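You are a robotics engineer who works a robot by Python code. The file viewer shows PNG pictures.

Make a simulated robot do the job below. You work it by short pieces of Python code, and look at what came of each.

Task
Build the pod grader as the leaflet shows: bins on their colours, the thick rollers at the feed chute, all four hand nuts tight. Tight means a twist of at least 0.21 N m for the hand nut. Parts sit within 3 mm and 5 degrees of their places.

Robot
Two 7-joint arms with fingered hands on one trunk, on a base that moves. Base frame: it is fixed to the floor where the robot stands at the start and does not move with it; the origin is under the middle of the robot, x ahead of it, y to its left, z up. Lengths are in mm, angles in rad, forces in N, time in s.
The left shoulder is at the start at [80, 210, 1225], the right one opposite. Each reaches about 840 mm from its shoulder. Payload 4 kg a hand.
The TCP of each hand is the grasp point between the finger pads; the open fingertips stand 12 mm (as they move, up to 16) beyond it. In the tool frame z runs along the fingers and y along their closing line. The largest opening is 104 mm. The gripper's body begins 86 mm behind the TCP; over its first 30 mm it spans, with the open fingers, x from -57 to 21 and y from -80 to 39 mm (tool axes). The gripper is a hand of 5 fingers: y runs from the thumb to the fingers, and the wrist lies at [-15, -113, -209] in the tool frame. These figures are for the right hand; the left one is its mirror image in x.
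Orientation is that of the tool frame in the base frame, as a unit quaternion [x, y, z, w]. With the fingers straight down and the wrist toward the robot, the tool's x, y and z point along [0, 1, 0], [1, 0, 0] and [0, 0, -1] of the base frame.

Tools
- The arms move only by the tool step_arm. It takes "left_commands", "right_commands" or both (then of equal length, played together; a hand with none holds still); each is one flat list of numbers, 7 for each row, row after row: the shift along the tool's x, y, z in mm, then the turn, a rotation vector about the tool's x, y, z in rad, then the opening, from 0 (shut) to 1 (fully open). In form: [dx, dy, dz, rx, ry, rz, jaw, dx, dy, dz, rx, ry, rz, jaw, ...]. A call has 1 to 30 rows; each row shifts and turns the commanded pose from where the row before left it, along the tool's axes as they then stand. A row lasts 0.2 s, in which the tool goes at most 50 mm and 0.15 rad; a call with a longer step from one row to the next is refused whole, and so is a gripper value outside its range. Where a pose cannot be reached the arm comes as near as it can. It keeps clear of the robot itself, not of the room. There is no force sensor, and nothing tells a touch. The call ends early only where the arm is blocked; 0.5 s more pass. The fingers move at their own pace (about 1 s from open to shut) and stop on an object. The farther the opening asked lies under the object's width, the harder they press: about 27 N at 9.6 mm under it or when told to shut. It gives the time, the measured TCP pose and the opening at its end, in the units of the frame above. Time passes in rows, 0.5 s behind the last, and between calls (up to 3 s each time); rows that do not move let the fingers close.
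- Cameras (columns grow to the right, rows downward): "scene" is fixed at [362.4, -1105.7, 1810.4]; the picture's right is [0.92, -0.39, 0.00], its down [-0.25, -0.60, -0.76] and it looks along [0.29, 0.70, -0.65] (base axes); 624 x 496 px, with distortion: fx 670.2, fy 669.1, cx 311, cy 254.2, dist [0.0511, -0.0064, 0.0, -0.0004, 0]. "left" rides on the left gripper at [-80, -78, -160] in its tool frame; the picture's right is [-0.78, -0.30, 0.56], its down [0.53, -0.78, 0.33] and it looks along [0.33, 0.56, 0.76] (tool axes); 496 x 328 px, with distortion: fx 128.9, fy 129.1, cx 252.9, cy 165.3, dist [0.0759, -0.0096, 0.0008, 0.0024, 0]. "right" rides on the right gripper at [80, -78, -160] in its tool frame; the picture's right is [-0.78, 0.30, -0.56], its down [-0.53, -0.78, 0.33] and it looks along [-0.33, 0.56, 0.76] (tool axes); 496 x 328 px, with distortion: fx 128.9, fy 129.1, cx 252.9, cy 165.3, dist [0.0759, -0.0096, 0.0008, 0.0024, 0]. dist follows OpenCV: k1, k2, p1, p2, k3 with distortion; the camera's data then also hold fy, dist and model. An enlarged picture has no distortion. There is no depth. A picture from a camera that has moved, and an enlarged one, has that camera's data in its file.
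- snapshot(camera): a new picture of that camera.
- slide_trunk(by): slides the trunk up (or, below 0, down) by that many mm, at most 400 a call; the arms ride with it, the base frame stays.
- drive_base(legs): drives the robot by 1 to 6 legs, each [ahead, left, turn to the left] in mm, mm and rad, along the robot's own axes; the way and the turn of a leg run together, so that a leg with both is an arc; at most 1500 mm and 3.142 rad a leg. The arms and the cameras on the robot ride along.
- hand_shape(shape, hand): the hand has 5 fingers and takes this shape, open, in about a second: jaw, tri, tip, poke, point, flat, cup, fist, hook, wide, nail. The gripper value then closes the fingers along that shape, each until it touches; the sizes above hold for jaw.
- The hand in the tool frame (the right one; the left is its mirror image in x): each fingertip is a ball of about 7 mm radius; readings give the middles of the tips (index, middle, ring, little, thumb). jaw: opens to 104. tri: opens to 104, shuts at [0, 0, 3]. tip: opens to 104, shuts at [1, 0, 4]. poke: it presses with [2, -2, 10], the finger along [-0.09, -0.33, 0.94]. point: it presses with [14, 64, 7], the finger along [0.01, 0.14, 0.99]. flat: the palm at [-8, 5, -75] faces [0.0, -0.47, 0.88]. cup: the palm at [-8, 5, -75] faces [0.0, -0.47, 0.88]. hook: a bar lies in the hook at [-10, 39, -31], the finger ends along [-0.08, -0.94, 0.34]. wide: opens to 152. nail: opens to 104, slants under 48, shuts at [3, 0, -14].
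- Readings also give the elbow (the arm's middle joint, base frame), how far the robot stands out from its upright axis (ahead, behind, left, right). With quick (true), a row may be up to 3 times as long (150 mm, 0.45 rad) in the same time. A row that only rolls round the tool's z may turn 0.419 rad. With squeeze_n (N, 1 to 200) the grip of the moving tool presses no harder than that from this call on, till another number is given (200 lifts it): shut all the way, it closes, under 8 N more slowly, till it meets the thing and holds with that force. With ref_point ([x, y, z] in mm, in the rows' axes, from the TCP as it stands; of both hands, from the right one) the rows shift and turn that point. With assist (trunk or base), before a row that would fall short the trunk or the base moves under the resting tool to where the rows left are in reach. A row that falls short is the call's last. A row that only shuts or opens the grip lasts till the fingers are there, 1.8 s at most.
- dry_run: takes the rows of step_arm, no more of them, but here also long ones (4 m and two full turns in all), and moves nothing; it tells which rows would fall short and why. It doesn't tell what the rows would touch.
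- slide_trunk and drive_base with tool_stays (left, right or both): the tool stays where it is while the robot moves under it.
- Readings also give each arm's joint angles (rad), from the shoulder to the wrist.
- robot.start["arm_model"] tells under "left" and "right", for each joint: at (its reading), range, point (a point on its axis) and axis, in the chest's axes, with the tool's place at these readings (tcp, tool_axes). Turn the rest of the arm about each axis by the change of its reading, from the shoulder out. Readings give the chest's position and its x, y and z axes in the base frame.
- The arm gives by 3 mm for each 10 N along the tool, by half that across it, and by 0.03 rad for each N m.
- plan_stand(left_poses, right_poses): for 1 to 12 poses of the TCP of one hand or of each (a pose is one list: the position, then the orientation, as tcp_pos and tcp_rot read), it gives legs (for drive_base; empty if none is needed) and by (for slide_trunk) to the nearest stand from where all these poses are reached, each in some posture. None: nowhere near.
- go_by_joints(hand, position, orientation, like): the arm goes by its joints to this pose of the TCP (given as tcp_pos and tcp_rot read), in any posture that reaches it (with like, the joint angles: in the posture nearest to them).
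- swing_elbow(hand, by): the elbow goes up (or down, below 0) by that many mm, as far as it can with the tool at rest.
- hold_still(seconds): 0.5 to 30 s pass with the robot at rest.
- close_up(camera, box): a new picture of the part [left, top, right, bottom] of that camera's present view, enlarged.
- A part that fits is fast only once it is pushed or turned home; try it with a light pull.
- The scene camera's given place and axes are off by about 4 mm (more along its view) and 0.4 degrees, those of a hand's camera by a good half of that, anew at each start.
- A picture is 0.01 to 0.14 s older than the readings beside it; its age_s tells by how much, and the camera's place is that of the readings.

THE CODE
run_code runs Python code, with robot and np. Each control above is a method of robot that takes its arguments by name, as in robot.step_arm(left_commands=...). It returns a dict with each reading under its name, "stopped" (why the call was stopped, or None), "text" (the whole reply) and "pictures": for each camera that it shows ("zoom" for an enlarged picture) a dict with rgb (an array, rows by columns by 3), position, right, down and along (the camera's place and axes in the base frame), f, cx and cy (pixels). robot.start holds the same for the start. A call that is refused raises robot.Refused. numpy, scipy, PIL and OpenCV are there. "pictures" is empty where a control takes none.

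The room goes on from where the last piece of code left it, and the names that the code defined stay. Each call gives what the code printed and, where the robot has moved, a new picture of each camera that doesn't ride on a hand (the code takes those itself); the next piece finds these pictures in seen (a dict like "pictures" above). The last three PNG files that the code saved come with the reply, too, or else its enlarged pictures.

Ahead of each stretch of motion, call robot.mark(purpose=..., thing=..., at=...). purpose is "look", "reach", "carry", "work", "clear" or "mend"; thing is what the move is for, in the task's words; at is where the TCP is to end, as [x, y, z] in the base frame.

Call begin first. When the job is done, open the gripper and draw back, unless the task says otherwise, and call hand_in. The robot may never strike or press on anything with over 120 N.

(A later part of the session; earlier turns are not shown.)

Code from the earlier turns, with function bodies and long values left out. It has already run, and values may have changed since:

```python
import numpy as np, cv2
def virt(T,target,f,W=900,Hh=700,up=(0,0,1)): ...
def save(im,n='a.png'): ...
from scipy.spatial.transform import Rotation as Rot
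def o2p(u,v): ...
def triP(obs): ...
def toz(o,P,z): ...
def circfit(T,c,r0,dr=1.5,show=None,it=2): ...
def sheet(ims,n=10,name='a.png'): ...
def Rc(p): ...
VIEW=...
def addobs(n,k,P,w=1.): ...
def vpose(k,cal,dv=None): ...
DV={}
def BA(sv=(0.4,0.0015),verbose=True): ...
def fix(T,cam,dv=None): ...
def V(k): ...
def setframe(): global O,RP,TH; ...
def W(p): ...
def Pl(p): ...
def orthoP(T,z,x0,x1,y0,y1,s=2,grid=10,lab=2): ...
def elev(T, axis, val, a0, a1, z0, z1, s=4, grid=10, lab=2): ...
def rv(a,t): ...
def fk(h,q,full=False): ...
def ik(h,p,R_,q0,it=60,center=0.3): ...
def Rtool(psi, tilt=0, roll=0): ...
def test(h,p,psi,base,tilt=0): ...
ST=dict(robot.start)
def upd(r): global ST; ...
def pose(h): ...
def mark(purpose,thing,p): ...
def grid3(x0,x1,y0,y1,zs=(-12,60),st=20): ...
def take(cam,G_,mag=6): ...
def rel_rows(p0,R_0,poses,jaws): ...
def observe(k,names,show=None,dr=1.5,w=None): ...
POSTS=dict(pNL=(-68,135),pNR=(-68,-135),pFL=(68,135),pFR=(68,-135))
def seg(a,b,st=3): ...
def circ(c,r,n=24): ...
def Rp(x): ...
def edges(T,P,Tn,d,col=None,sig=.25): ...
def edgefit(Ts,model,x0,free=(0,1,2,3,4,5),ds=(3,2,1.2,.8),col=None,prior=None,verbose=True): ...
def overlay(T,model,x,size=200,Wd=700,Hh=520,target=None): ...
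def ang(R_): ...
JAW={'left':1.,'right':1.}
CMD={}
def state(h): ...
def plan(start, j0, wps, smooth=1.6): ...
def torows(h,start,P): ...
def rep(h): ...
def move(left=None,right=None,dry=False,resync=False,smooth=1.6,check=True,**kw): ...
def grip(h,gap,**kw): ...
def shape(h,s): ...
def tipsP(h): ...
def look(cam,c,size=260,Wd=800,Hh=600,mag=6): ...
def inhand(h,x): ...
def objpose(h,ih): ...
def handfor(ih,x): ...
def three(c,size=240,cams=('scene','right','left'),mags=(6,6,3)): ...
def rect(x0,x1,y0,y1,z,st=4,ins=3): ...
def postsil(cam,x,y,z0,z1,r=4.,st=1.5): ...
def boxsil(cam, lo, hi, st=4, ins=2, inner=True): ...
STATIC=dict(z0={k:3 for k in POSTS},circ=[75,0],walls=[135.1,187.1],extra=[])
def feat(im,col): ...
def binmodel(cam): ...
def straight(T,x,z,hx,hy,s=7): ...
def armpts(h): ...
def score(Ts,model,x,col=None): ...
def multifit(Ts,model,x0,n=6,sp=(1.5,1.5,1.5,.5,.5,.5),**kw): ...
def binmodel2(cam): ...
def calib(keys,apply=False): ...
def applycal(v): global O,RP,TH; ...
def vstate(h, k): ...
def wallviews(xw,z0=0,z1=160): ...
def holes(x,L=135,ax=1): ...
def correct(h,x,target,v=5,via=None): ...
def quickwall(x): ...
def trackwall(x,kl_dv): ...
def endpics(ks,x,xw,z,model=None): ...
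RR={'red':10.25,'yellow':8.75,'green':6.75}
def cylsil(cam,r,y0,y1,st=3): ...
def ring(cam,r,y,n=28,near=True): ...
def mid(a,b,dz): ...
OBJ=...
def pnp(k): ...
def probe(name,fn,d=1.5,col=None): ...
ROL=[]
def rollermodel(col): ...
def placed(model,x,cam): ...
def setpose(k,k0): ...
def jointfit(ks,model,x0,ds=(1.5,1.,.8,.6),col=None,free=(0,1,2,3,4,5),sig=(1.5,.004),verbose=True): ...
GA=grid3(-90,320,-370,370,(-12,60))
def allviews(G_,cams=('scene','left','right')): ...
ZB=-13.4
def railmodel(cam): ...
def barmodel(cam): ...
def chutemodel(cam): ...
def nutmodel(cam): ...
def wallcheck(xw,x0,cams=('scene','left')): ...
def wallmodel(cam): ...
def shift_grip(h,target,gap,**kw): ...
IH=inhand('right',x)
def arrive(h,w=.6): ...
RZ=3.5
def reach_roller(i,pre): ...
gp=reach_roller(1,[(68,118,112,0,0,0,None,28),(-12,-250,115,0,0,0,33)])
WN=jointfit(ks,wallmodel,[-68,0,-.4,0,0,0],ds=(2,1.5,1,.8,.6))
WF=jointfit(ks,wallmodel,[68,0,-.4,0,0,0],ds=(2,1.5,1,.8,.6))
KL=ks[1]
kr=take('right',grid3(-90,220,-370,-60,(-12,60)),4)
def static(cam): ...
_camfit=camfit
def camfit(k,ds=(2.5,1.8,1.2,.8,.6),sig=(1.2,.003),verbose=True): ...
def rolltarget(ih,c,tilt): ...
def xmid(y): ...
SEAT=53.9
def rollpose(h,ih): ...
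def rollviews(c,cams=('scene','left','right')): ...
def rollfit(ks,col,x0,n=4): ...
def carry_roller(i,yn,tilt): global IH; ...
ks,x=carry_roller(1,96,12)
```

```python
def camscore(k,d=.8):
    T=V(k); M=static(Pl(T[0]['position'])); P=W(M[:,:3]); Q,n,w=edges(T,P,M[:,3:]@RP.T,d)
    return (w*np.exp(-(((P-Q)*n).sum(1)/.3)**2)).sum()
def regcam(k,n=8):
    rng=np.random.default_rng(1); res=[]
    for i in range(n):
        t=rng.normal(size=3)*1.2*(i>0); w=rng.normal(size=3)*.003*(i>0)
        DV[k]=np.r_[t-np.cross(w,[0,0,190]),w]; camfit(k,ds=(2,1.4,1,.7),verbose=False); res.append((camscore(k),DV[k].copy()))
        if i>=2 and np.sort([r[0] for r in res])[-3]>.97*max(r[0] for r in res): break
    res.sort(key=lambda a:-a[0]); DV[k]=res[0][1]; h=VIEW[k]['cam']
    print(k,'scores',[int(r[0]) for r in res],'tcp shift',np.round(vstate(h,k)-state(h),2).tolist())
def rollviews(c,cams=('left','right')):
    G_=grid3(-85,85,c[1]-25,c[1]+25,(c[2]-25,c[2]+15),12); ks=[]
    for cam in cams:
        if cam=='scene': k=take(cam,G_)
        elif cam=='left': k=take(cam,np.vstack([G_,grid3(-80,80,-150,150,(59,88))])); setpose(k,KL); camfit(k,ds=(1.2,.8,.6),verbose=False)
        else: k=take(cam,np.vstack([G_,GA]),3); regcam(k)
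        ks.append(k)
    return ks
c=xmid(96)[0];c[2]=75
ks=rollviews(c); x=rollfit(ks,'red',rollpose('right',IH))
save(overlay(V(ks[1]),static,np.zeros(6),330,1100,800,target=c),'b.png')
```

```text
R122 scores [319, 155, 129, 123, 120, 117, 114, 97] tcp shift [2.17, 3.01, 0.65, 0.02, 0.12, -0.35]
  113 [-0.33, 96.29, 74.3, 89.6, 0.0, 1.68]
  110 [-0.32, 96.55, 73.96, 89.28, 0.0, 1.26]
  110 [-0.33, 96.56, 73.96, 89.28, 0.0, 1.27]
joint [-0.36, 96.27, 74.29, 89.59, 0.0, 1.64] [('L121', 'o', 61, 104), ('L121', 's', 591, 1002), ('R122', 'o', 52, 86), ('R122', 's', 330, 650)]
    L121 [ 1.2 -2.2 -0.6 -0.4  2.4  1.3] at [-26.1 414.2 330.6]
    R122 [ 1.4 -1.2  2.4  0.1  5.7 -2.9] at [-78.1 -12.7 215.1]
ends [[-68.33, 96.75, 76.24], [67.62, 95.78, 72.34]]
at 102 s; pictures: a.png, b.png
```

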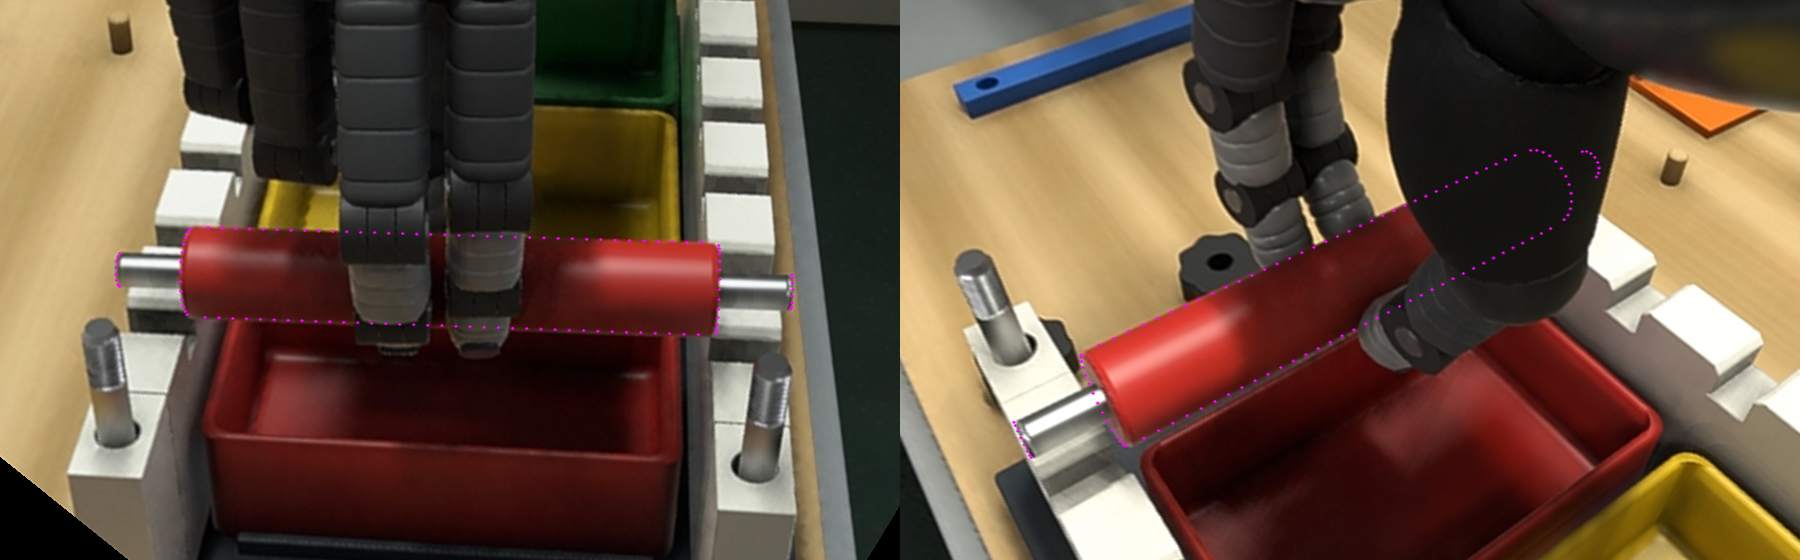

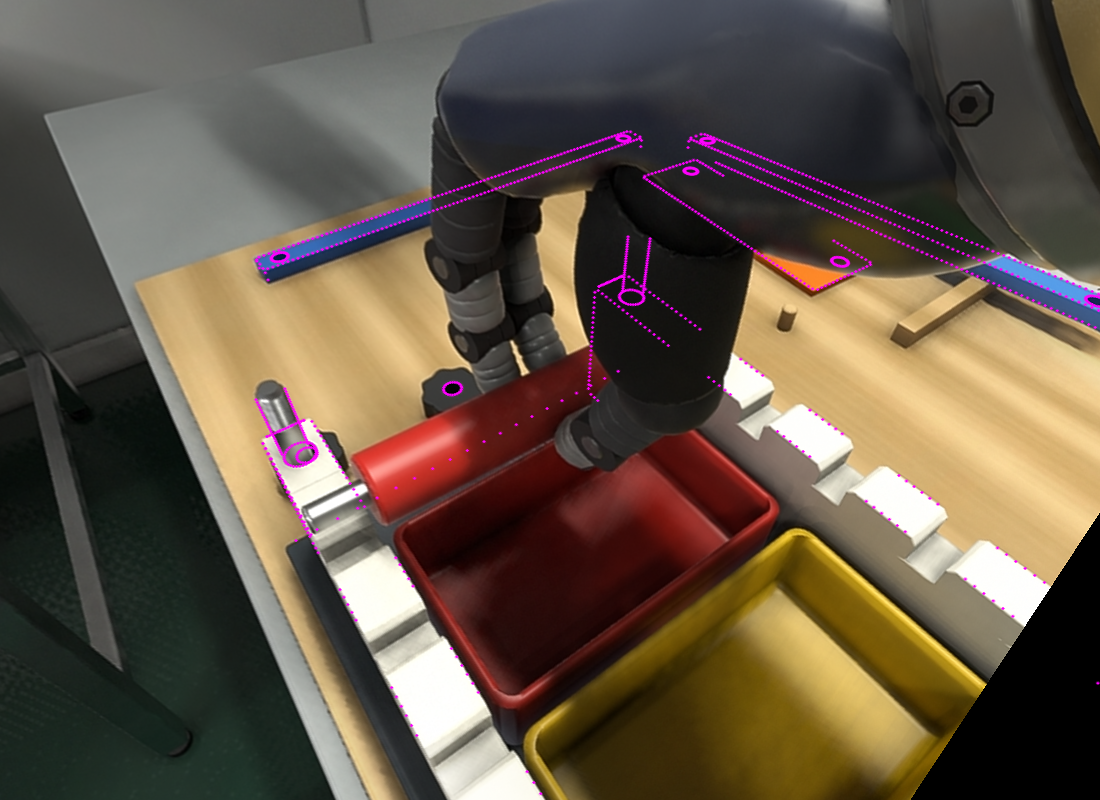

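```python
REG2=[ks[1]]
def seat_roller(x,yn,tilt,dz=.3):
    global IH
    IH=inhand('right',x); c=xmid(yn)[0]; c[2]=SEAT+dz; g=rolltarget(IH,c,tilt)
    move(right=[(g[0],g[1],g[2]+x[2]-c[2]-2,*g[3:],None,2,.03),(*g,None,5)],resync=True,smooth=1)
    return c
c=seat_roller(x,96,12)
ks=rollviews(c); x=rollfit(ks,'red',rollpose('right',IH))
```

```text
t 103.9 6 rows
right at [1.9, 94.96, 57.24, 90.72, 11.52, -1.37] gap 16.6 elbow [ -68.9 -329.3  345.5] q [0.391, 1.183, -1.944, 1.466, 1.812, -0.436, -0.829]
   err [0.06, -0.76, -0.16, 0.09, -0.47, 0.03]
R124 scores [309, 212, 195, 136, 123, 120, 117, 85] tcp shift [1.81, 4.07, 0.56, -0.1, 0.06, -0.35]
  101 [-0.3, 96.33, 53.74, 90.04, 0.0, 0.01]
  99 [-0.0, 96.32, 53.72, 90.04, 0.0, 0.05]
  97 [0.08, 95.92, 54.15, 90.52, 0.0, 0.62]
joint [-0.42, 96.37, 53.78, 90.08, 0.0, -0.04] [('L123', 'o', 46, 97), ('L123', 's', 657, 990), ('R124', 'o', 51, 78), ('R124', 's', 334, 591)]
    L123 [ 1.7 -2.1 -0.6 -0.4  1.3  1.4] at [-26.4 414.3 330.4]
    R124 [ 1.3 -2.5  3.1 -2.   5.8 -2. ] at [-81.3 -12.8 193.2]
ends [[-68.42, 96.27, 53.73], [67.58, 96.46, 53.83]]
at 104 s; pictures: scene, a.png
```

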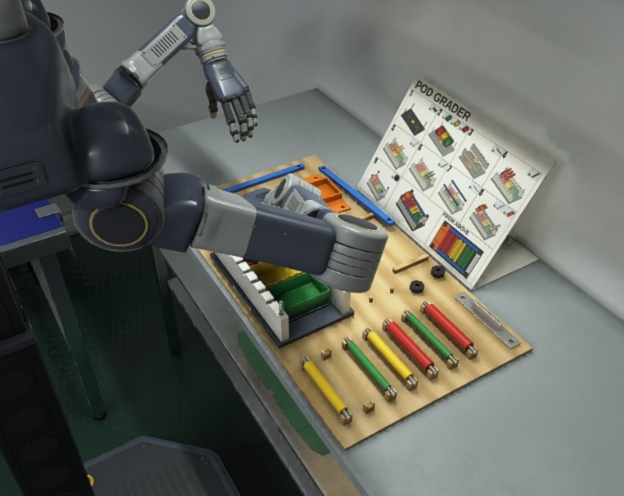

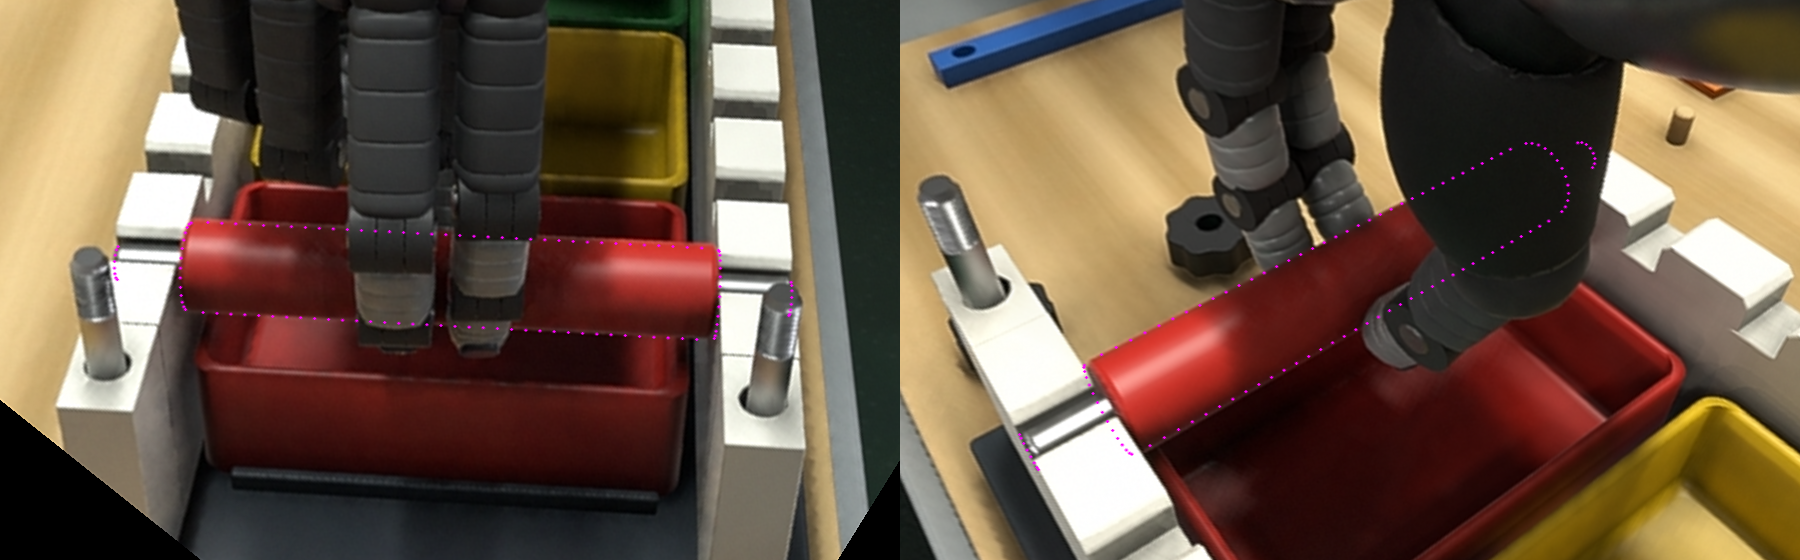

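```python
LASTDV=[DV[ks[1]].copy()]
def regcam(k,n=8):
    rng=np.random.default_rng(1); res=[]
    inits=[d for d in LASTDV[-2:]]+[np.zeros(6)]
    for i in range(n):
        t=rng.normal(size=3)*1.0*(i>=len(inits)); w=rng.normal(size=3)*.002*(i>=len(inits))
        base=inits[i] if i<len(inits) else max(res,key=lambda a:a[0])[1]
        DV[k]=base+np.r_[t-np.cross(w,[0,0,190]),w]; camfit(k,ds=(2.2,1.5,1,.7),sig=(2.5,.006),verbose=False); res.append((camscore(k),DV[k].copy()))
        if i>=2 and np.sort([r[0] for r in res])[-3]>.97*max(r[0] for r in res): break
    res.sort(key=lambda a:-a[0]); DV[k]=res[0][1]; h=VIEW[k]['cam']
    if h=='right': LASTDV.append(DV[k].copy())
    print(k,'scores',[int(r[0]) for r in res],'tcp shift',np.round(vstate(h,k)-state(h),2).tolist())
def release_roller(col,back=1.5):
    s=CMD['right'].copy(); R_=Rtool(*s[3:]); gap=2*RR[col]+6
    up=s[:3]-back*R_[:,1]-45*R_[:,2]
    mark('clear',col+' roller',up)
    t=s.copy(); t[:3]-=back*R_[:,1]
    rows=torows('right',s,[np.r_[t,gap/104]])+[0,0,0,0,0,0,gap/104]
    upd(robot.step_arm(right_commands=[float(a) for a in rows])); CMD['right']=t; JAW['right']=gap/104; print('gap',ST['right_finger_gap'])
    arrive('right')
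    return [(*up,*s[3:],None,22),(up[0],up[1]-25,122,s[3]-8,s[4]*.7,0,None,40)]
def fetch_roller(i,pre):
    col,y=ROL[i]
    gp=reach_roller(i,pre+[(y[0]*.9,-262,118,4,0,0,2*RR[col]+13)])
    arrive('right',.7); tg=np.r_[gp,0,0,0]
    if np.abs(CMD['right'][:3]-gp).max()>1.2: shift_grip('right',tg,0,squeeze_n=10)
    else: grip('right',0,squeeze_n=10)
pre=release_roller('red',0)
fetch_roller(4,pre)
ks,x=carry_roller(4,64,22)
```

```text
gap 27.3
t 109.8 20 rows
right at [118.52, -279.19, 6.64, 0.05, 0.09, 0.07] gap 33.1 elbow [-220.  -463.3  330.1] q [1.131, 1.133, -2.014, 1.51, 0.546, -0.66, 0.951]
   err [-1.5, 1.02, 0.14, 0.05, 0.09, 0.07]
right at [119.71, -278.66, 4.84, 0.14, -0.07, 0.09] gap 14.4 elbow [-215.6 -462.1  329.4] q [1.129, 1.133, -2.012, 1.508, 0.548, -0.66, 0.949]
   err [0.74, 0.84, -1.76, 0.1, -0.14, 0.03]
   tips [[9.5, 14.2, 3.9], [-9.3, 13.6, 4.2], [-25.2, -5.3, -64.4], [-35.9, -7.1, -68.9], [-0.1, -15.8, 2.5]]
t 116.6 20 rows
right at [0.36, 62.24, 77.74, 89.95, 22.1, 0.26] gap 14.6 elbow [ -41.6 -313.4  457.9] q [0.326, 1.541, -2.426, 1.518, 0.73, 0.422, 0.616]
   err [1.04, 0.44, -0.14, -0.09, 0.1, 0.22]
by reading [ 1.1 64.4 75.3 90.   0.   0.2] [[7.0, 14.2, 4.6], [-9.3, 13.6, 4.2], [-25.9, -4.1, -66.3], [-37.1, -5.9, -69.3], [0.0, -17.4, 3.1]]
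R126 scores [380, 379, 379, 279] tcp shift [1.08, 4.69, 0.29, -0.07, 0.08, -0.13]
  123 [1.36, 62.58, 76.16, 88.86, 0.0, 1.62]
  96 [1.49, 64.68, 74.44, 86.77, 0.0, -0.92]
  95 [1.45, 64.32, 74.78, 87.25, 0.0, -0.51]
joint [1.35, 62.55, 76.21, 88.81, 0.0, 1.56] [('L125', 'o', 82, 109), ('L125', 's', 650, 975), ('R126', 'o', 50, 85), ('R126', 's', 396, 739)]
    L125 [ 2.2 -2.3 -1.  -0.8 -0.6  2.3] at [-27.  414.6 330.5]
    R126 [ 0.8 -2.4  4.  -0.1  2.7 -0.2] at [-79.5 -69.8 194.7]
ends [[-66.61, 63.96, 78.06], [69.31, 61.13, 74.35]]
at 117 s; pictures: scene, a.png
```

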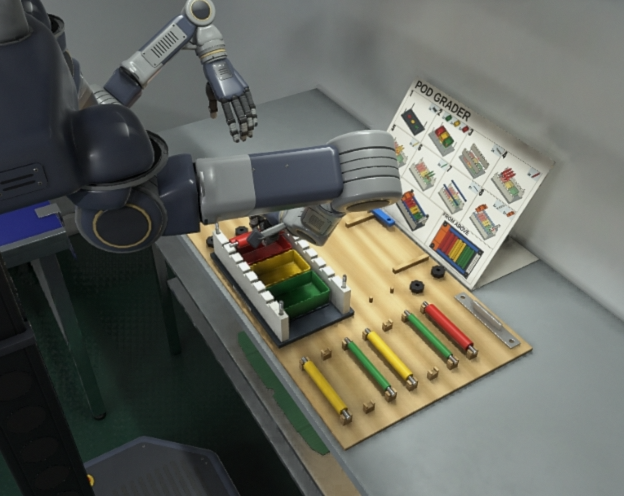

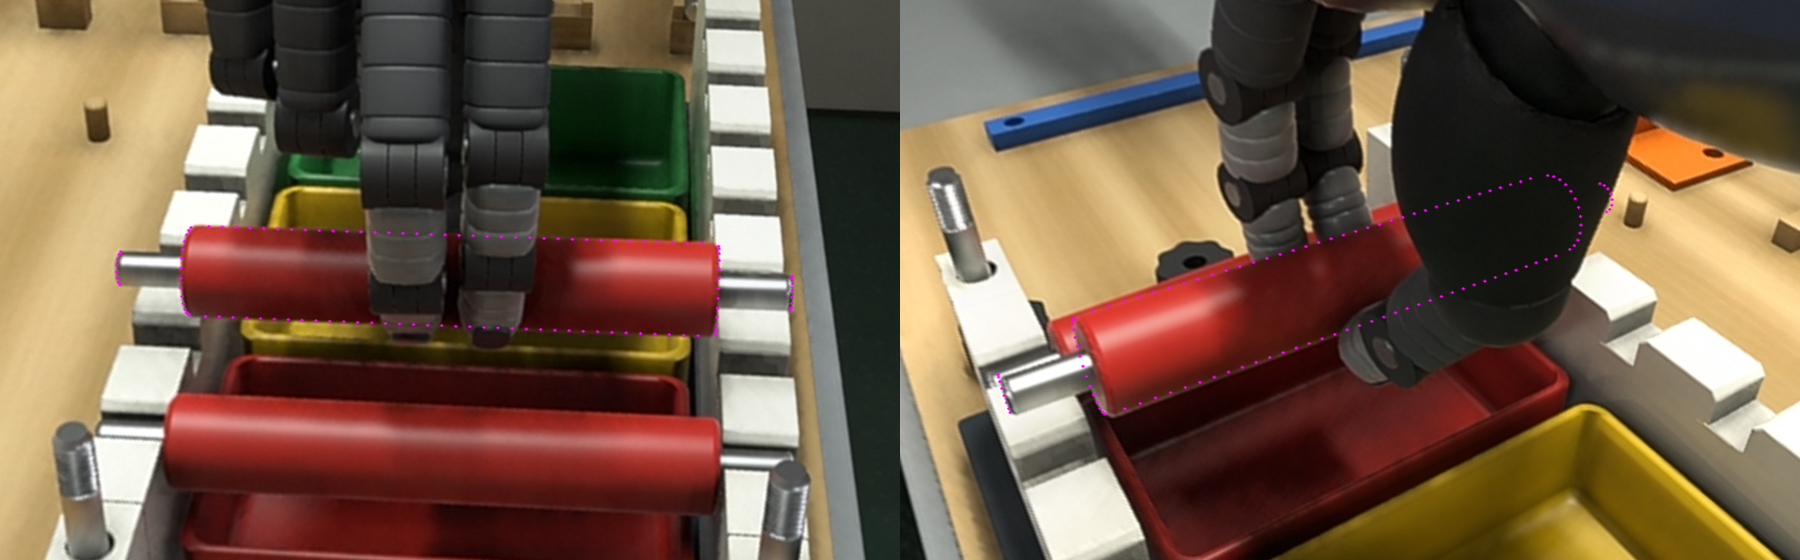

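```python
REG2.append(ks[1])
c=seat_roller(x,64,22,1.2)
ks=rollviews(c); x=rollfit(ks,'red',rollpose('right',IH))
```

```text
t 118.3 7 rows
right at [-0.57, 62.78, 55.14, 91.91, 21.99, -1.4] gap 13.4 elbow [ -38.6 -308.3  436.3] q [0.316, 1.478, -2.431, 1.47, 0.7, 0.428, 0.574]
   err [0.41, -0.82, -1.47, 0.14, 0.01, 0.02]
R128 scores [317, 317, 316, 306, 246, 245, 170] tcp shift [1.07, 3.5, 1.81, -0.15, -0.01, -0.36]
  99 [0.16, 64.45, 55.52, 90.45, 0.0, -0.24]
  95 [0.27, 64.67, 55.2, 91.06, 0.0, 0.96]
  88 [-0.55, 65.07, 55.06, 89.61, 0.0, -1.35]
joint [0.18, 64.36, 55.44, 90.4, 0.0, -0.23] [('L127', 'o', 57, 92), ('L127', 's', 640, 911), ('R128', 'o', 35, 78), ('R128', 's', 342, 651)]
    L127 [ 2.2 -2.3 -0.9 -0.8 -0.5  1.9] at [-27.1 414.3 330.5]
    R128 [ 1.  -3.1  2.2 -3.5  6.3 -1.8] at [-80.8 -70.3 172.6]
ends [[-67.82, 63.88, 55.17], [68.18, 64.83, 55.71]]
at 118 s; pictures: scene, a.png
```

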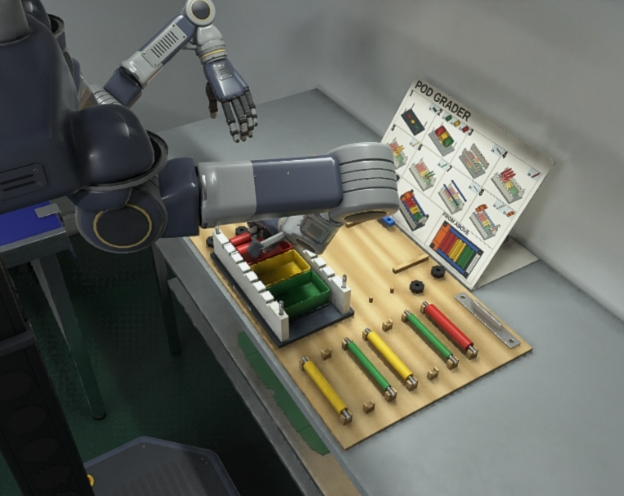

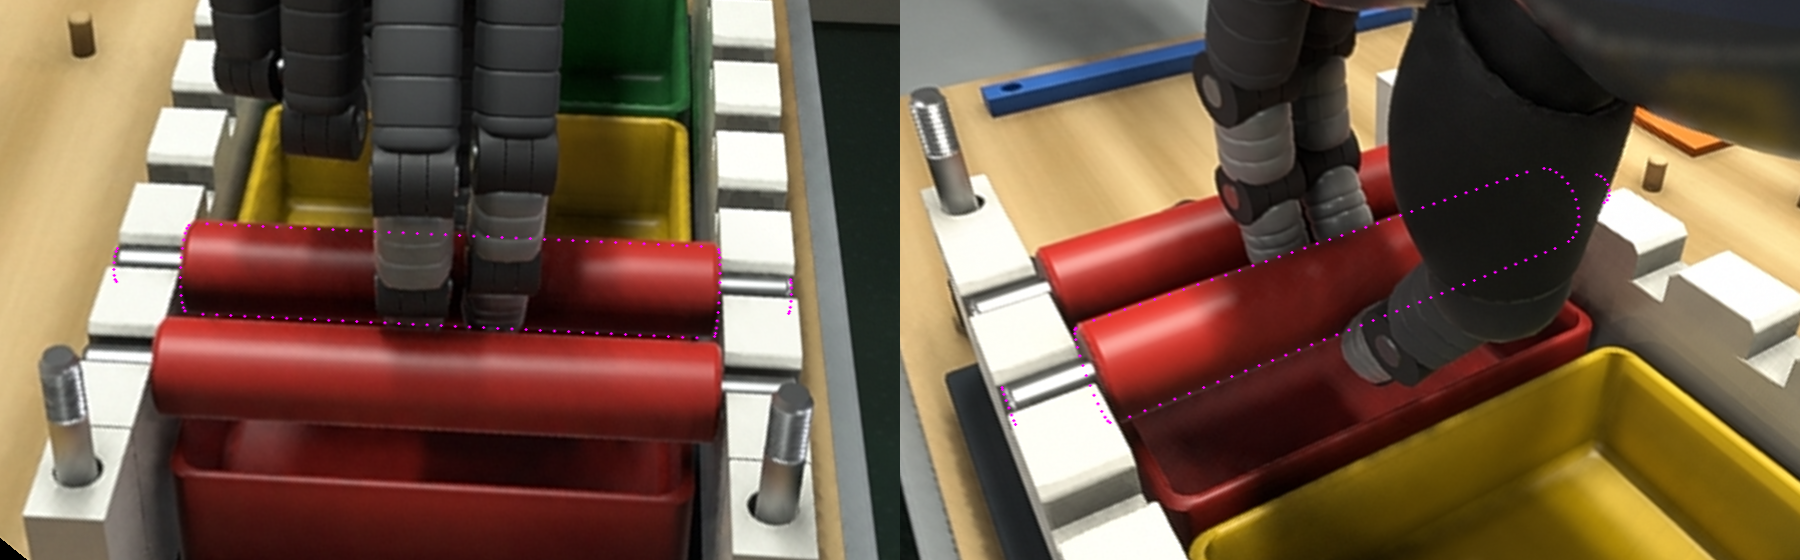

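```python
REG2.append(ks[1])
pre=release_roller('red',1.5)
fetch_roller(6,pre)
ks,x=carry_roller(6,32,22)
```

```text
gap 21.1
t 123.7 20 rows
right at [213.59, -279.41, 6.94, -0.11, -0.0, 0.0] gap 31.5 elbow [-110.9 -417.   397.1] q [0.742, 1.347, -2.169, 1.129, 0.93, -0.428, 1.004]
   err [1.41, 0.63, 0.44, -0.11, -0.0, 0.0]
right at [213.36, -279.58, 6.64, -0.11, -0.0, 0.0] gap 15.2 elbow [-110.9 -417.   397.1] q [0.742, 1.347, -2.169, 1.129, 0.93, -0.428, 1.004]
   err [0.2, 0.02, -0.17, -0.03, -0.0, 0.0]
   tips [[8.7, 14.1, 4.1], [-9.5, 15.7, 4.1], [-24.8, -6.5, -59.9], [-35.6, -7.2, -65.0], [0.5, -16.1, 4.0]]
t 129.4 20 rows
right at [-1.88, 31.64, 77.74, 89.97, 21.75, 0.17] gap 15.2 elbow [ -53.2 -341.8  455.9] q [0.422, 1.55, -2.429, 1.555, 0.611, 0.449, 0.668]
   err [-1.39, 0.04, -1.1, 0.05, -0.25, 0.13]
by reading [-1.4 31.9 74.3 90.1  0.   0.1] [[8.7, 14.1, 4.1], [-8.1, 14.4, 4.1], [-24.9, -5.8, -65.9], [-36.8, -5.5, -71.4], [0.5, -16.1, 4.0]]
R130 scores [358, 357, 355, 336, 311, 282, 184] tcp shift [1.1, 3.13, -0.19, -0.11, 0.16, -0.36]
  116 [-0.81, 31.61, 74.24, 90.43, 0.0, -0.18]
  116 [-0.82, 31.61, 74.24, 90.42, 0.0, -0.18]
  116 [-0.82, 31.61, 74.24, 90.44, 0.0, -0.2]
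joint [-0.82, 31.58, 74.22, 90.46, 0.0, -0.21] [('L129', 'o', 66, 98), ('L129', 's', 618, 979), ('R130', 'o', 53, 85), ('R130', 's', 384, 747)]
    L129 [ 0.1 -2.6 -0.3 -0.4  4.7  0.3] at [-25.3 413.2 331.3]
    R130 [-0.6 -1.3  2.9 -0.8  7.9 -1.8] at [ -81.6 -101.2  194.2]
ends [[-68.82, 31.04, 73.97], [67.17, 32.13, 74.47]]
at 129 s; pictures: scene, a.png
```

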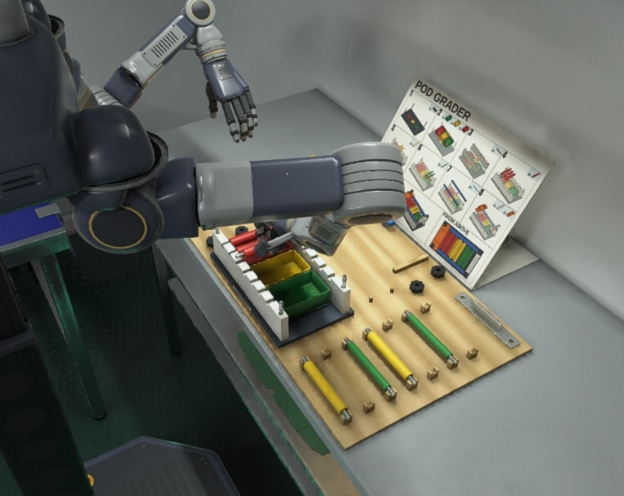

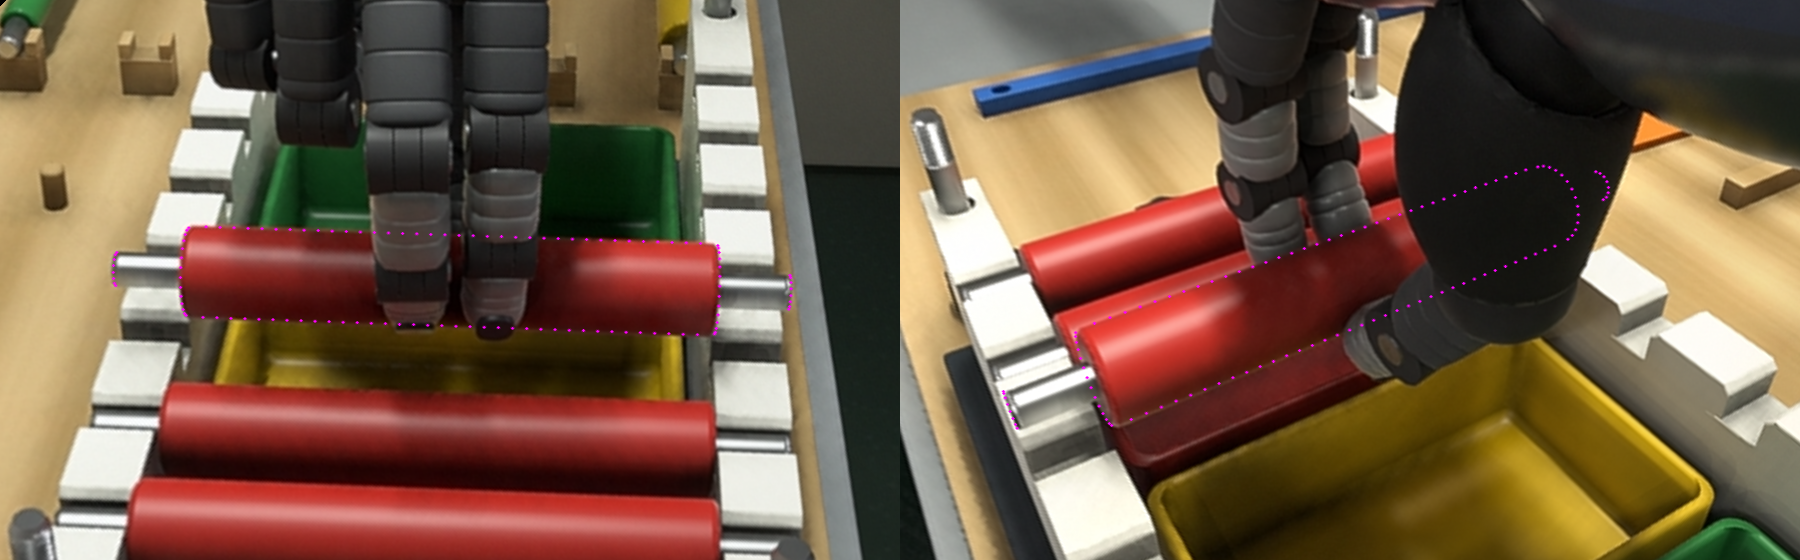

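```python
REG2.append(ks[1])
c=seat_roller(x,32,22,1.2)
ks=rollviews(c); x=rollfit(ks,'red',rollpose('right',IH))
```

```text
t 131.3 6 rows
right at [0.03, 30.86, 59.74, 89.66, 22.19, -0.04] gap 15.2 elbow [ -52.2 -342.2  438.8] q [0.426, 1.484, -2.431, 1.506, 0.599, 0.449, 0.639]
   err [1.12, -1.12, 1.12, 0.23, 0.19, -0.43]
R132 scores [333, 330, 328, 234] tcp shift [0.6, 2.81, -0.4, -0.12, 0.16, -0.2]
  99 [0.91, 31.44, 55.9, 90.06, 0.0, 0.1]
  98 [0.86, 31.79, 55.2, 90.45, 0.0, -0.64]
  96 [0.92, 30.99, 56.12, 89.44, 0.0, -0.19]
joint [0.93, 31.42, 55.89, 90.05, 0.0, 0.1] [('L131', 'o', 53, 93), ('L131', 's', 626, 948), ('R132', 'o', 40, 83), ('R132', 's', 367, 658)]
    L131 [ 0.5 -2.5  0.4  0.7  4.4 -0.1] at [-25.4 412.9 330.5]
    R132 [-0.7 -1.1  2.6  0.   5.4  0.1] at [ -81.5 -100.5  174.1]
ends [[-67.07, 31.36, 56.01], [68.92, 31.47, 55.78]]
at 131 s; pictures: scene, a.png
```

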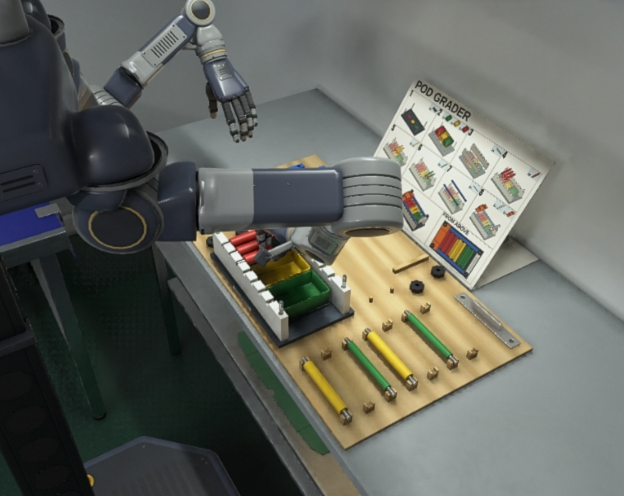

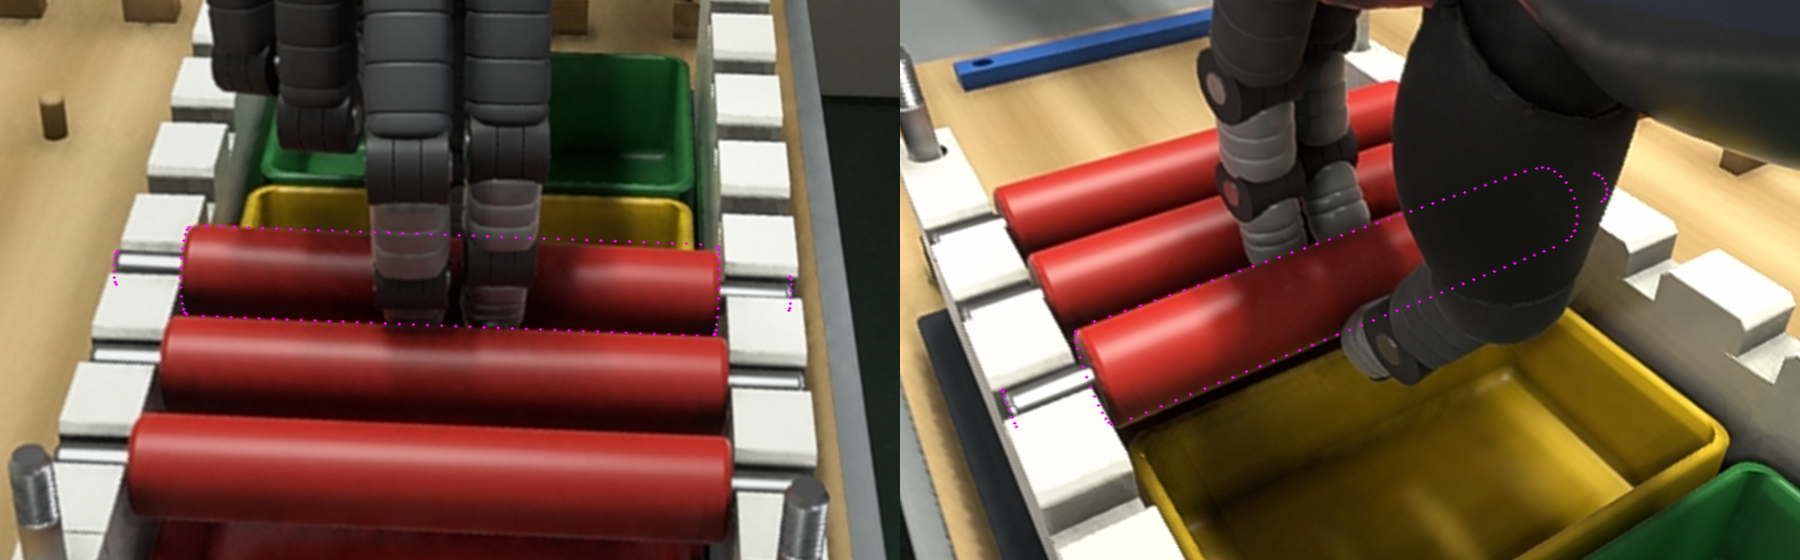

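```python
REG2.append(ks[1])
pre=release_roller('red',1.5)
fetch_roller(3,pre)
ks,x=carry_roller(3,0,20)
```

```text
gap 25.0
t 137.3 20 rows
right at [74.41, -279.53, 6.74, 0.3, -0.07, 0.09] gap 27.8 elbow [-238.  -477.7  351.9] q [1.223, 1.203, -2.161, 1.662, 0.41, -0.648, 1.143]
   err [0.6, 0.74, 0.24, 0.3, -0.07, 0.09]
right at [74.36, -279.92, 6.34, 0.3, -0.0, 0.0] gap 14.3 elbow [-238.  -477.7  351.9] q [1.223, 1.203, -2.162, 1.662, 0.41, -0.648, 1.143]
   err [0.12, -0.17, -0.33, 0.09, 0.05, -0.06]
   tips [[9.3, 12.8, 3.7], [-9.1, 13.1, 4.3], [-25.0, -6.9, -57.2], [-36.1, -7.9, -64.5], [0.1, -14.2, 3.6]]
t 143.5 20 rows
right at [0.01, -0.47, 76.44, 90.0, 19.86, -0.17] gap 12.6 elbow [ -61.3 -362.6  464.2] q [0.503, 1.559, -2.436, 1.567, 0.478, 0.461, 0.744]
   err [0.66, 0.3, -0.58, -0.22, -0.14, -0.16]
by reading [ 0.5  0.2 73.3 89.7  0.  -0.1] [[9.3, 12.8, 3.7], [-9.1, 13.1, 4.3], [-25.4, -4.7, -65.5], [-36.8, -6.1, -69.3], [0.1, -14.2, 3.6]]
R134 scores [336, 336, 334] tcp shift [0.86, 1.73, 0.22, -0.1, 0.22, -0.14]
  115 [0.09, 0.58, 72.15, 88.39, 0.0, -0.28]
  115 [0.09, 0.58, 72.14, 88.38, 0.0, -0.29]
  112 [0.16, -0.51, 73.21, 89.99, 0.0, 1.12]
joint [0.08, 0.59, 72.18, 88.43, 0.0, -0.32] [('L133', 'o', 58, 99), ('L133', 's', 642, 942), ('R134', 'o', 55, 92), ('R134', 's', 379, 710)]
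    L133 [ 0.2 -2.6 -0.3 -0.2  4.3  0.6] at [-25.4 413.2 331.3]
    R134 [ 0.  -0.5  1.5  1.   4.9  1. ] at [ -80.4 -130.   197.3]
ends [[-67.89, 2.46, 71.8], [68.05, -1.27, 72.56]]
at 144 s; pictures: scene, a.png
```

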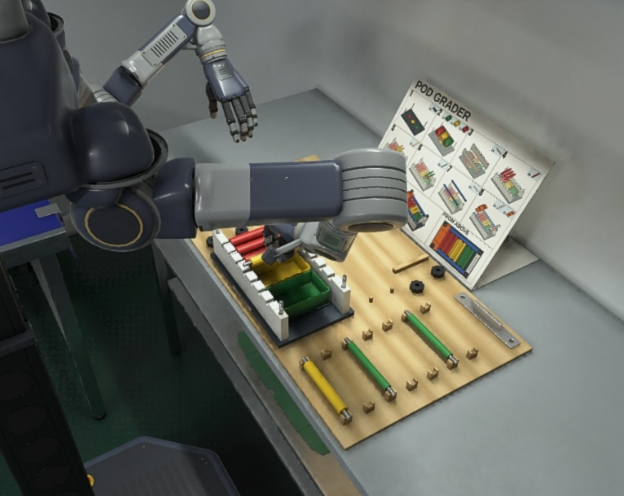

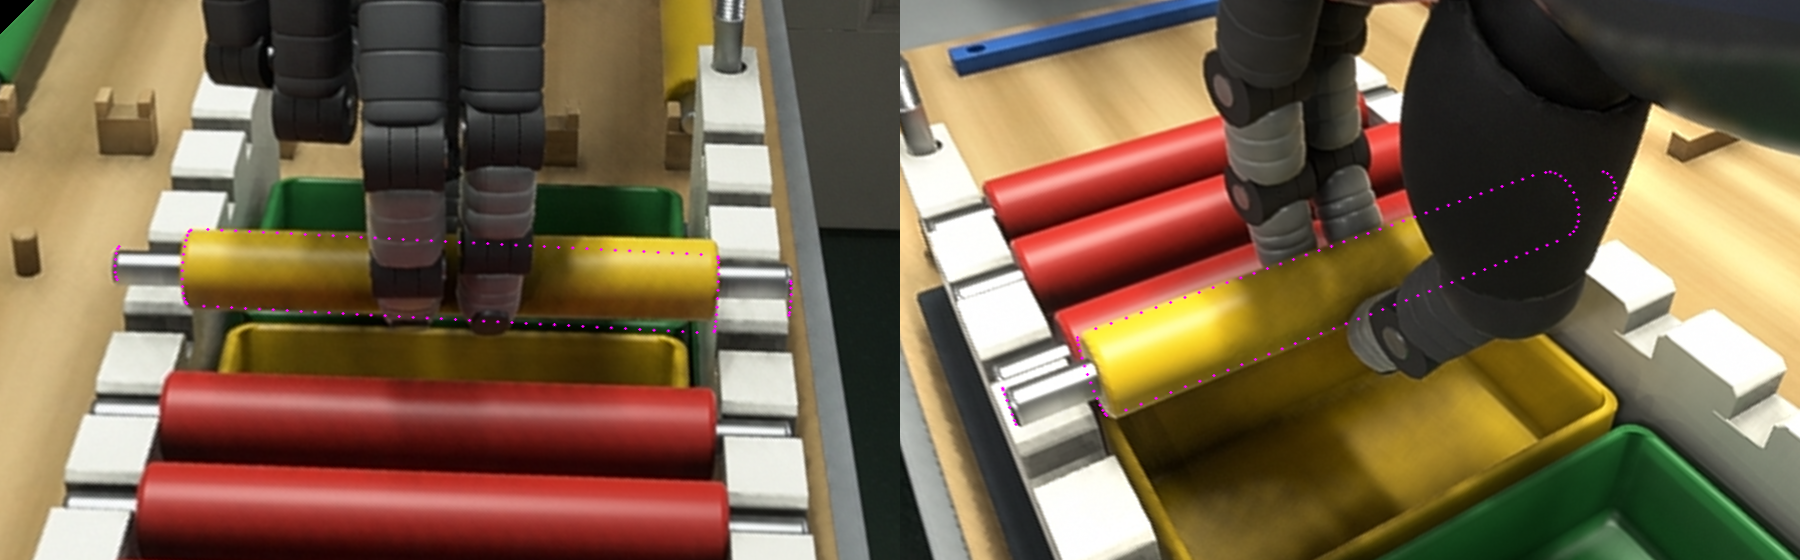

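```python
def rollermodel(col):
    def m(cam):
        r=RR[col]; out=[cylsil(cam,r,-56,-20,2),cylsil(cam,r,20,56,2),cylsil(cam,4,-73,-63,1),cylsil(cam,4,63,73,1)]
        for s in(1,-1):
            out.append(ring(cam,r-.5,s*58.8,36,not cam[1]*s>59)); out.append(ring(cam,3.7,s*74.8,16,not cam[1]*s>75))
        return np.vstack(out)
    return m
def rollfit(ks,col,x0,n=10):
    m=rollermodel(col)
    x=multifit([V(k) for k in ks],m,x0,free=(0,1,2,3,5),col=col,ds=(3,2,1.2,.8),n=n,sp=(.7,1,1.2,1,0,1.2))
    x=jointfit(ks,m,x,col=col,free=(0,1,2,3,5),ds=(1.,.8,.6)); print('ends',holes(x,68))
    sheet([overlay(V(k),m,x,200,900,560) for k in ks],2); return x
x=rollfit(ks,'yellow',rollpose('right',IH))
```

```text
165 [0.1, -0.31, 73.47, 90.38, 0.0, 0.81]
  165 [0.12, -0.06, 73.32, 90.3, 0.0, 0.61]
  165 [0.18, -0.06, 73.31, 90.27, 0.0, 0.62]
joint [0.07, -0.38, 73.44, 90.28, 0.0, 0.84] [('L133', 'o', 91, 152), ('L133', 's', 645, 943), ('R134', 'o', 75, 139), ('R134', 's', 374, 707)]
    L133 [ 0.2 -2.6 -0.3 -0.2  4.2  0.6] at [-25.4 413.2 331.3]
    R134 [ 0.1 -0.5  1.5  1.   4.9  1. ] at [ -80.4 -130.   197.3]
ends [[-67.93, -0.71, 74.45], [68.06, -0.05, 72.44]]
at 144 s; pictures: a.png
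```

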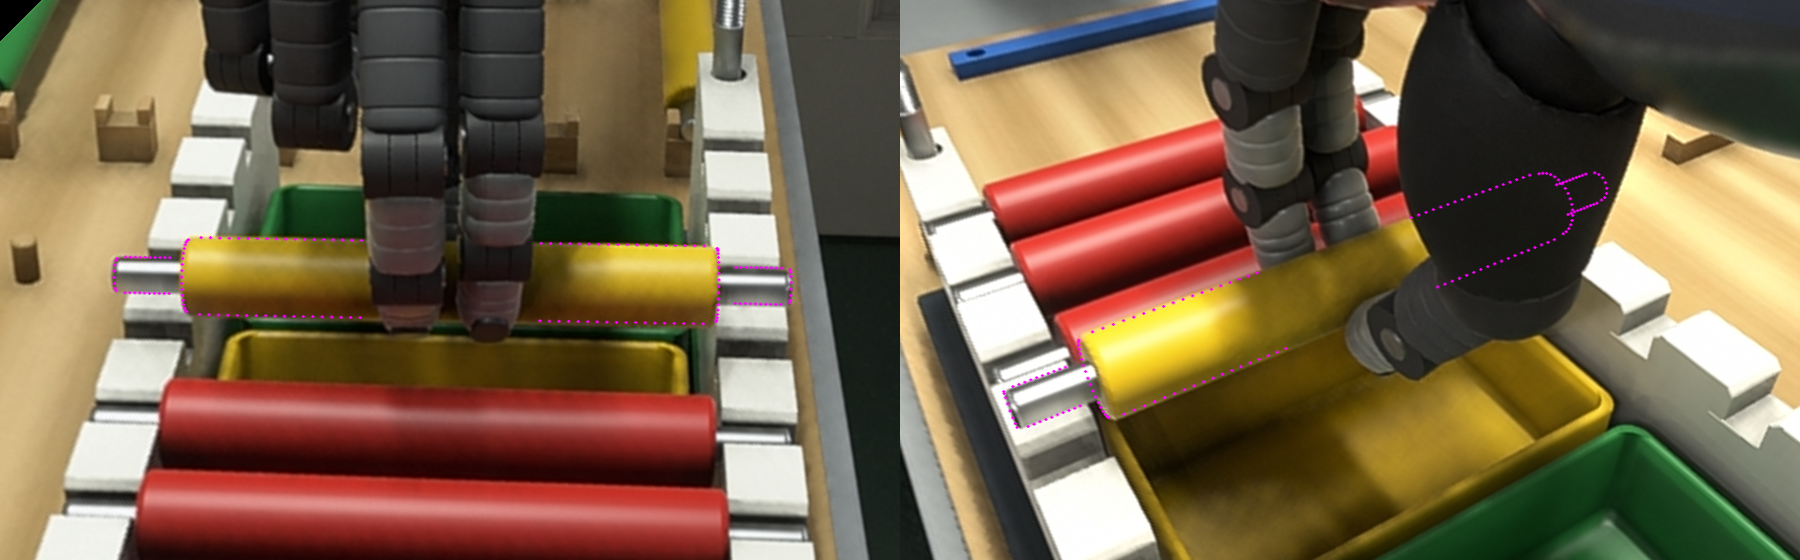

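```python
REG2.append(ks[1])
c=seat_roller(x,0,20,.8)
ks=rollviews(c); x=rollfit(ks,'yellow',rollpose('right',IH),5)
```

```text
t 145.0 6 rows
right at [-0.59, -2.5, 58.24, 90.35, 20.04, -0.83] gap 12.6 elbow [ -63.4 -358.8  443.4] q [0.506, 1.496, -2.442, 1.527, 0.463, 0.456, 0.707]
   err [-0.36, -2.33, 0.55, 0.32, 0.04, 0.24]
R136 scores [348, 348, 347, 262] tcp shift [0.34, 2.47, 1.1, -0.17, 0.23, -0.13]
  146 [-0.89, -1.74, 54.66, 89.02, 0.0, 0.79]
  146 [-0.88, -1.75, 54.67, 89.05, 0.0, 0.8]
  146 [-0.88, -1.76, 54.69, 89.06, 0.0, 0.81]
joint [-0.96, -1.74, 54.65, 89.03, 0.0, 0.78] [('L135', 'o', 101, 132), ('L135', 's', 667, 934), ('R136', 'o', 48, 112), ('R136', 's', 393, 649)]
    L135 [ 0.3 -2.6 -0.3 -0.1  4.1  0.6] at [-25.4 413.  331.2]
    R136 [ 0.1 -1.8  1.5  0.6  5.7  1.6] at [ -82.5 -130.6  178.4]
ends [[-68.94, -0.59, 55.58], [67.03, -2.9, 53.72]]
at 145 s; pictures: scene, a.png
```

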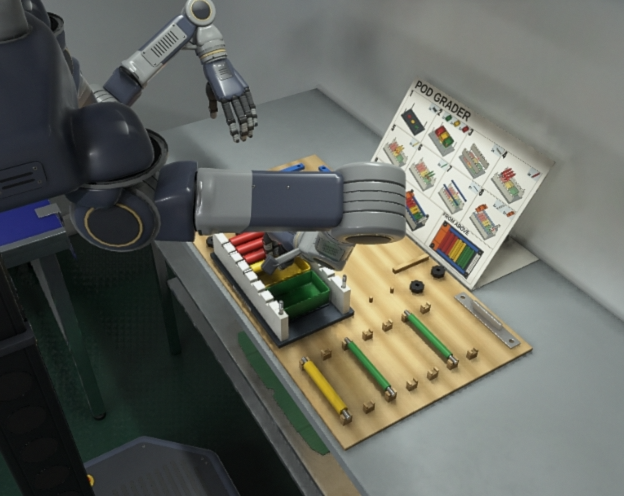

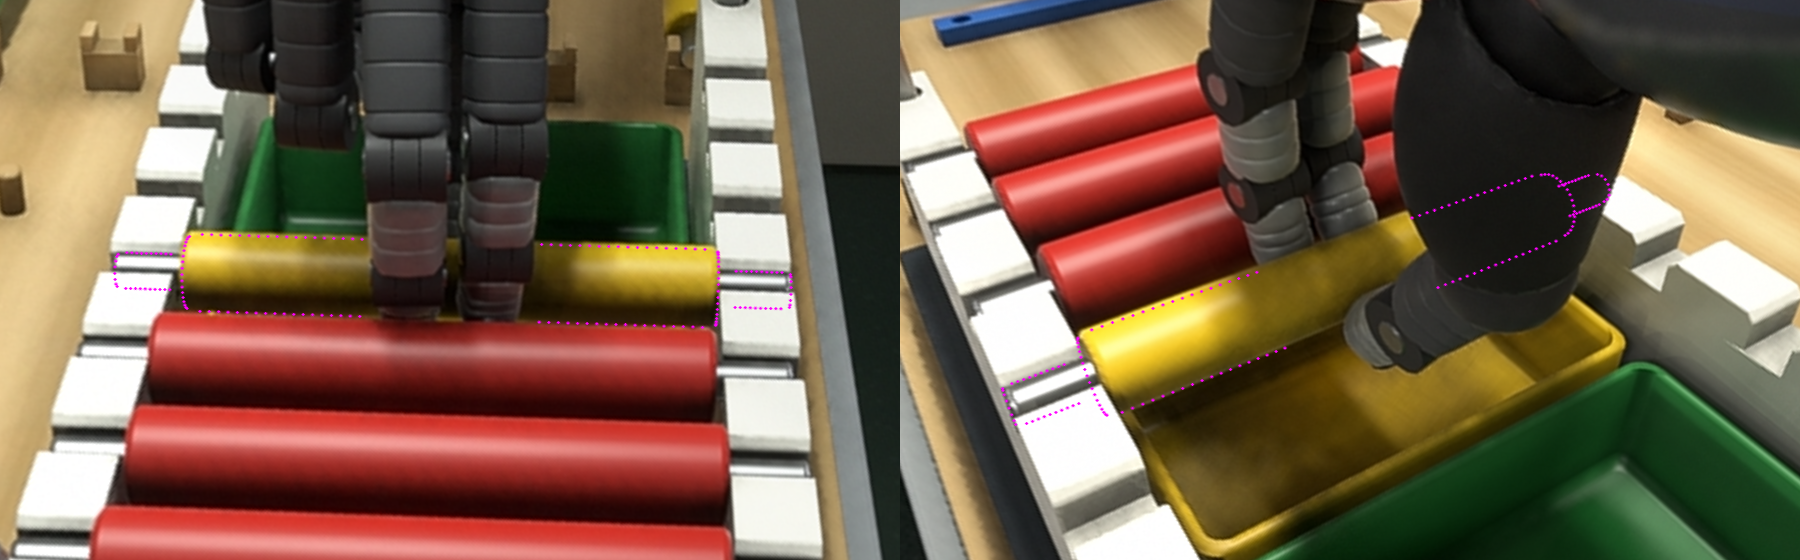

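```python
REG2.append(ks[1])
pre=release_roller('yellow',0.3)
fetch_roller(0,pre)
ks,x=carry_roller(0,-32,17)
```

```text
gap 21.6
t 150.8 20 rows
right at [-64.43, -278.07, 5.24, 0.05, 0.09, 0.07] gap 29.1 elbow [-377.4 -478.6  343.6] q [1.738, 1.148, -2.461, 2.005, 0.033, -0.672, 1.152]
   err [-0.1, 2.14, -1.26, 0.05, 0.09, 0.07]
right at [-63.42, -280.14, 6.84, 0.05, 0.09, 0.07] gap 15.2 elbow [-378.9 -481.2  342.8] q [1.738, 1.155, -2.459, 2.007, 0.038, -0.668, 1.152]
   err [0.91, 0.07, 0.34, 0.05, 0.09, 0.07]
   tips [[9.8, 12.8, 4.5], [-8.9, 13.7, 3.8], [-25.2, -7.4, -57.3], [-36.4, -8.2, -63.5], [-0.3, -15.2, 3.2]]
t 156.5 20 rows
right at [-0.19, -33.69, 77.14, 89.94, 16.71, -0.05] gap 14.8 elbow [ -70.2 -372.3  481.2] q [0.557, 1.616, -2.454, 1.602, 0.384, 0.469, 0.827]
   err [0.03, -0.74, 0.37, -0.06, -0.29, -0.05]
by reading [ -0.2 -32.8  74.3  89.9   0.   -0. ] [[9.8, 12.8, 4.5], [-8.6, 13.7, 2.6], [-25.8, -5.3, -66.2], [-36.7, -4.7, -70.9], [-0.3, -15.2, 3.2]]
R138 scores [451, 444, 429, 427, 424, 371, 313, 289] tcp shift [1.64, 2.96, -0.23, -0.01, 0.1, -0.29]
  167 [1.32, -32.77, 73.07, 89.72, 0.0, 1.22]
  167 [1.32, -32.72, 73.11, 89.81, 0.0, 1.17]
  167 [1.31, -32.77, 73.04, 89.68, 0.0, 1.23]
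joint [1.36, -32.9, 73.0, 89.63, 0.0, 1.27] [('L137', 'o', 106, 156), ('L137', 's', 682, 877), ('R138', 'o', 61, 132), ('R138', 's', 474, 881)]
    L137 [ 0.1 -2.7 -0.5 -0.5  4.2  0.7] at [-25.4 413.1 331.4]
    R138 [ 0.5 -0.9  2.9 -0.   4.9 -2.3] at [ -79.7 -154.2  204.8]
ends [[-66.62, -32.46, 74.5], [69.34, -33.34, 71.49]]
at 157 s; pictures: scene, a.png
```

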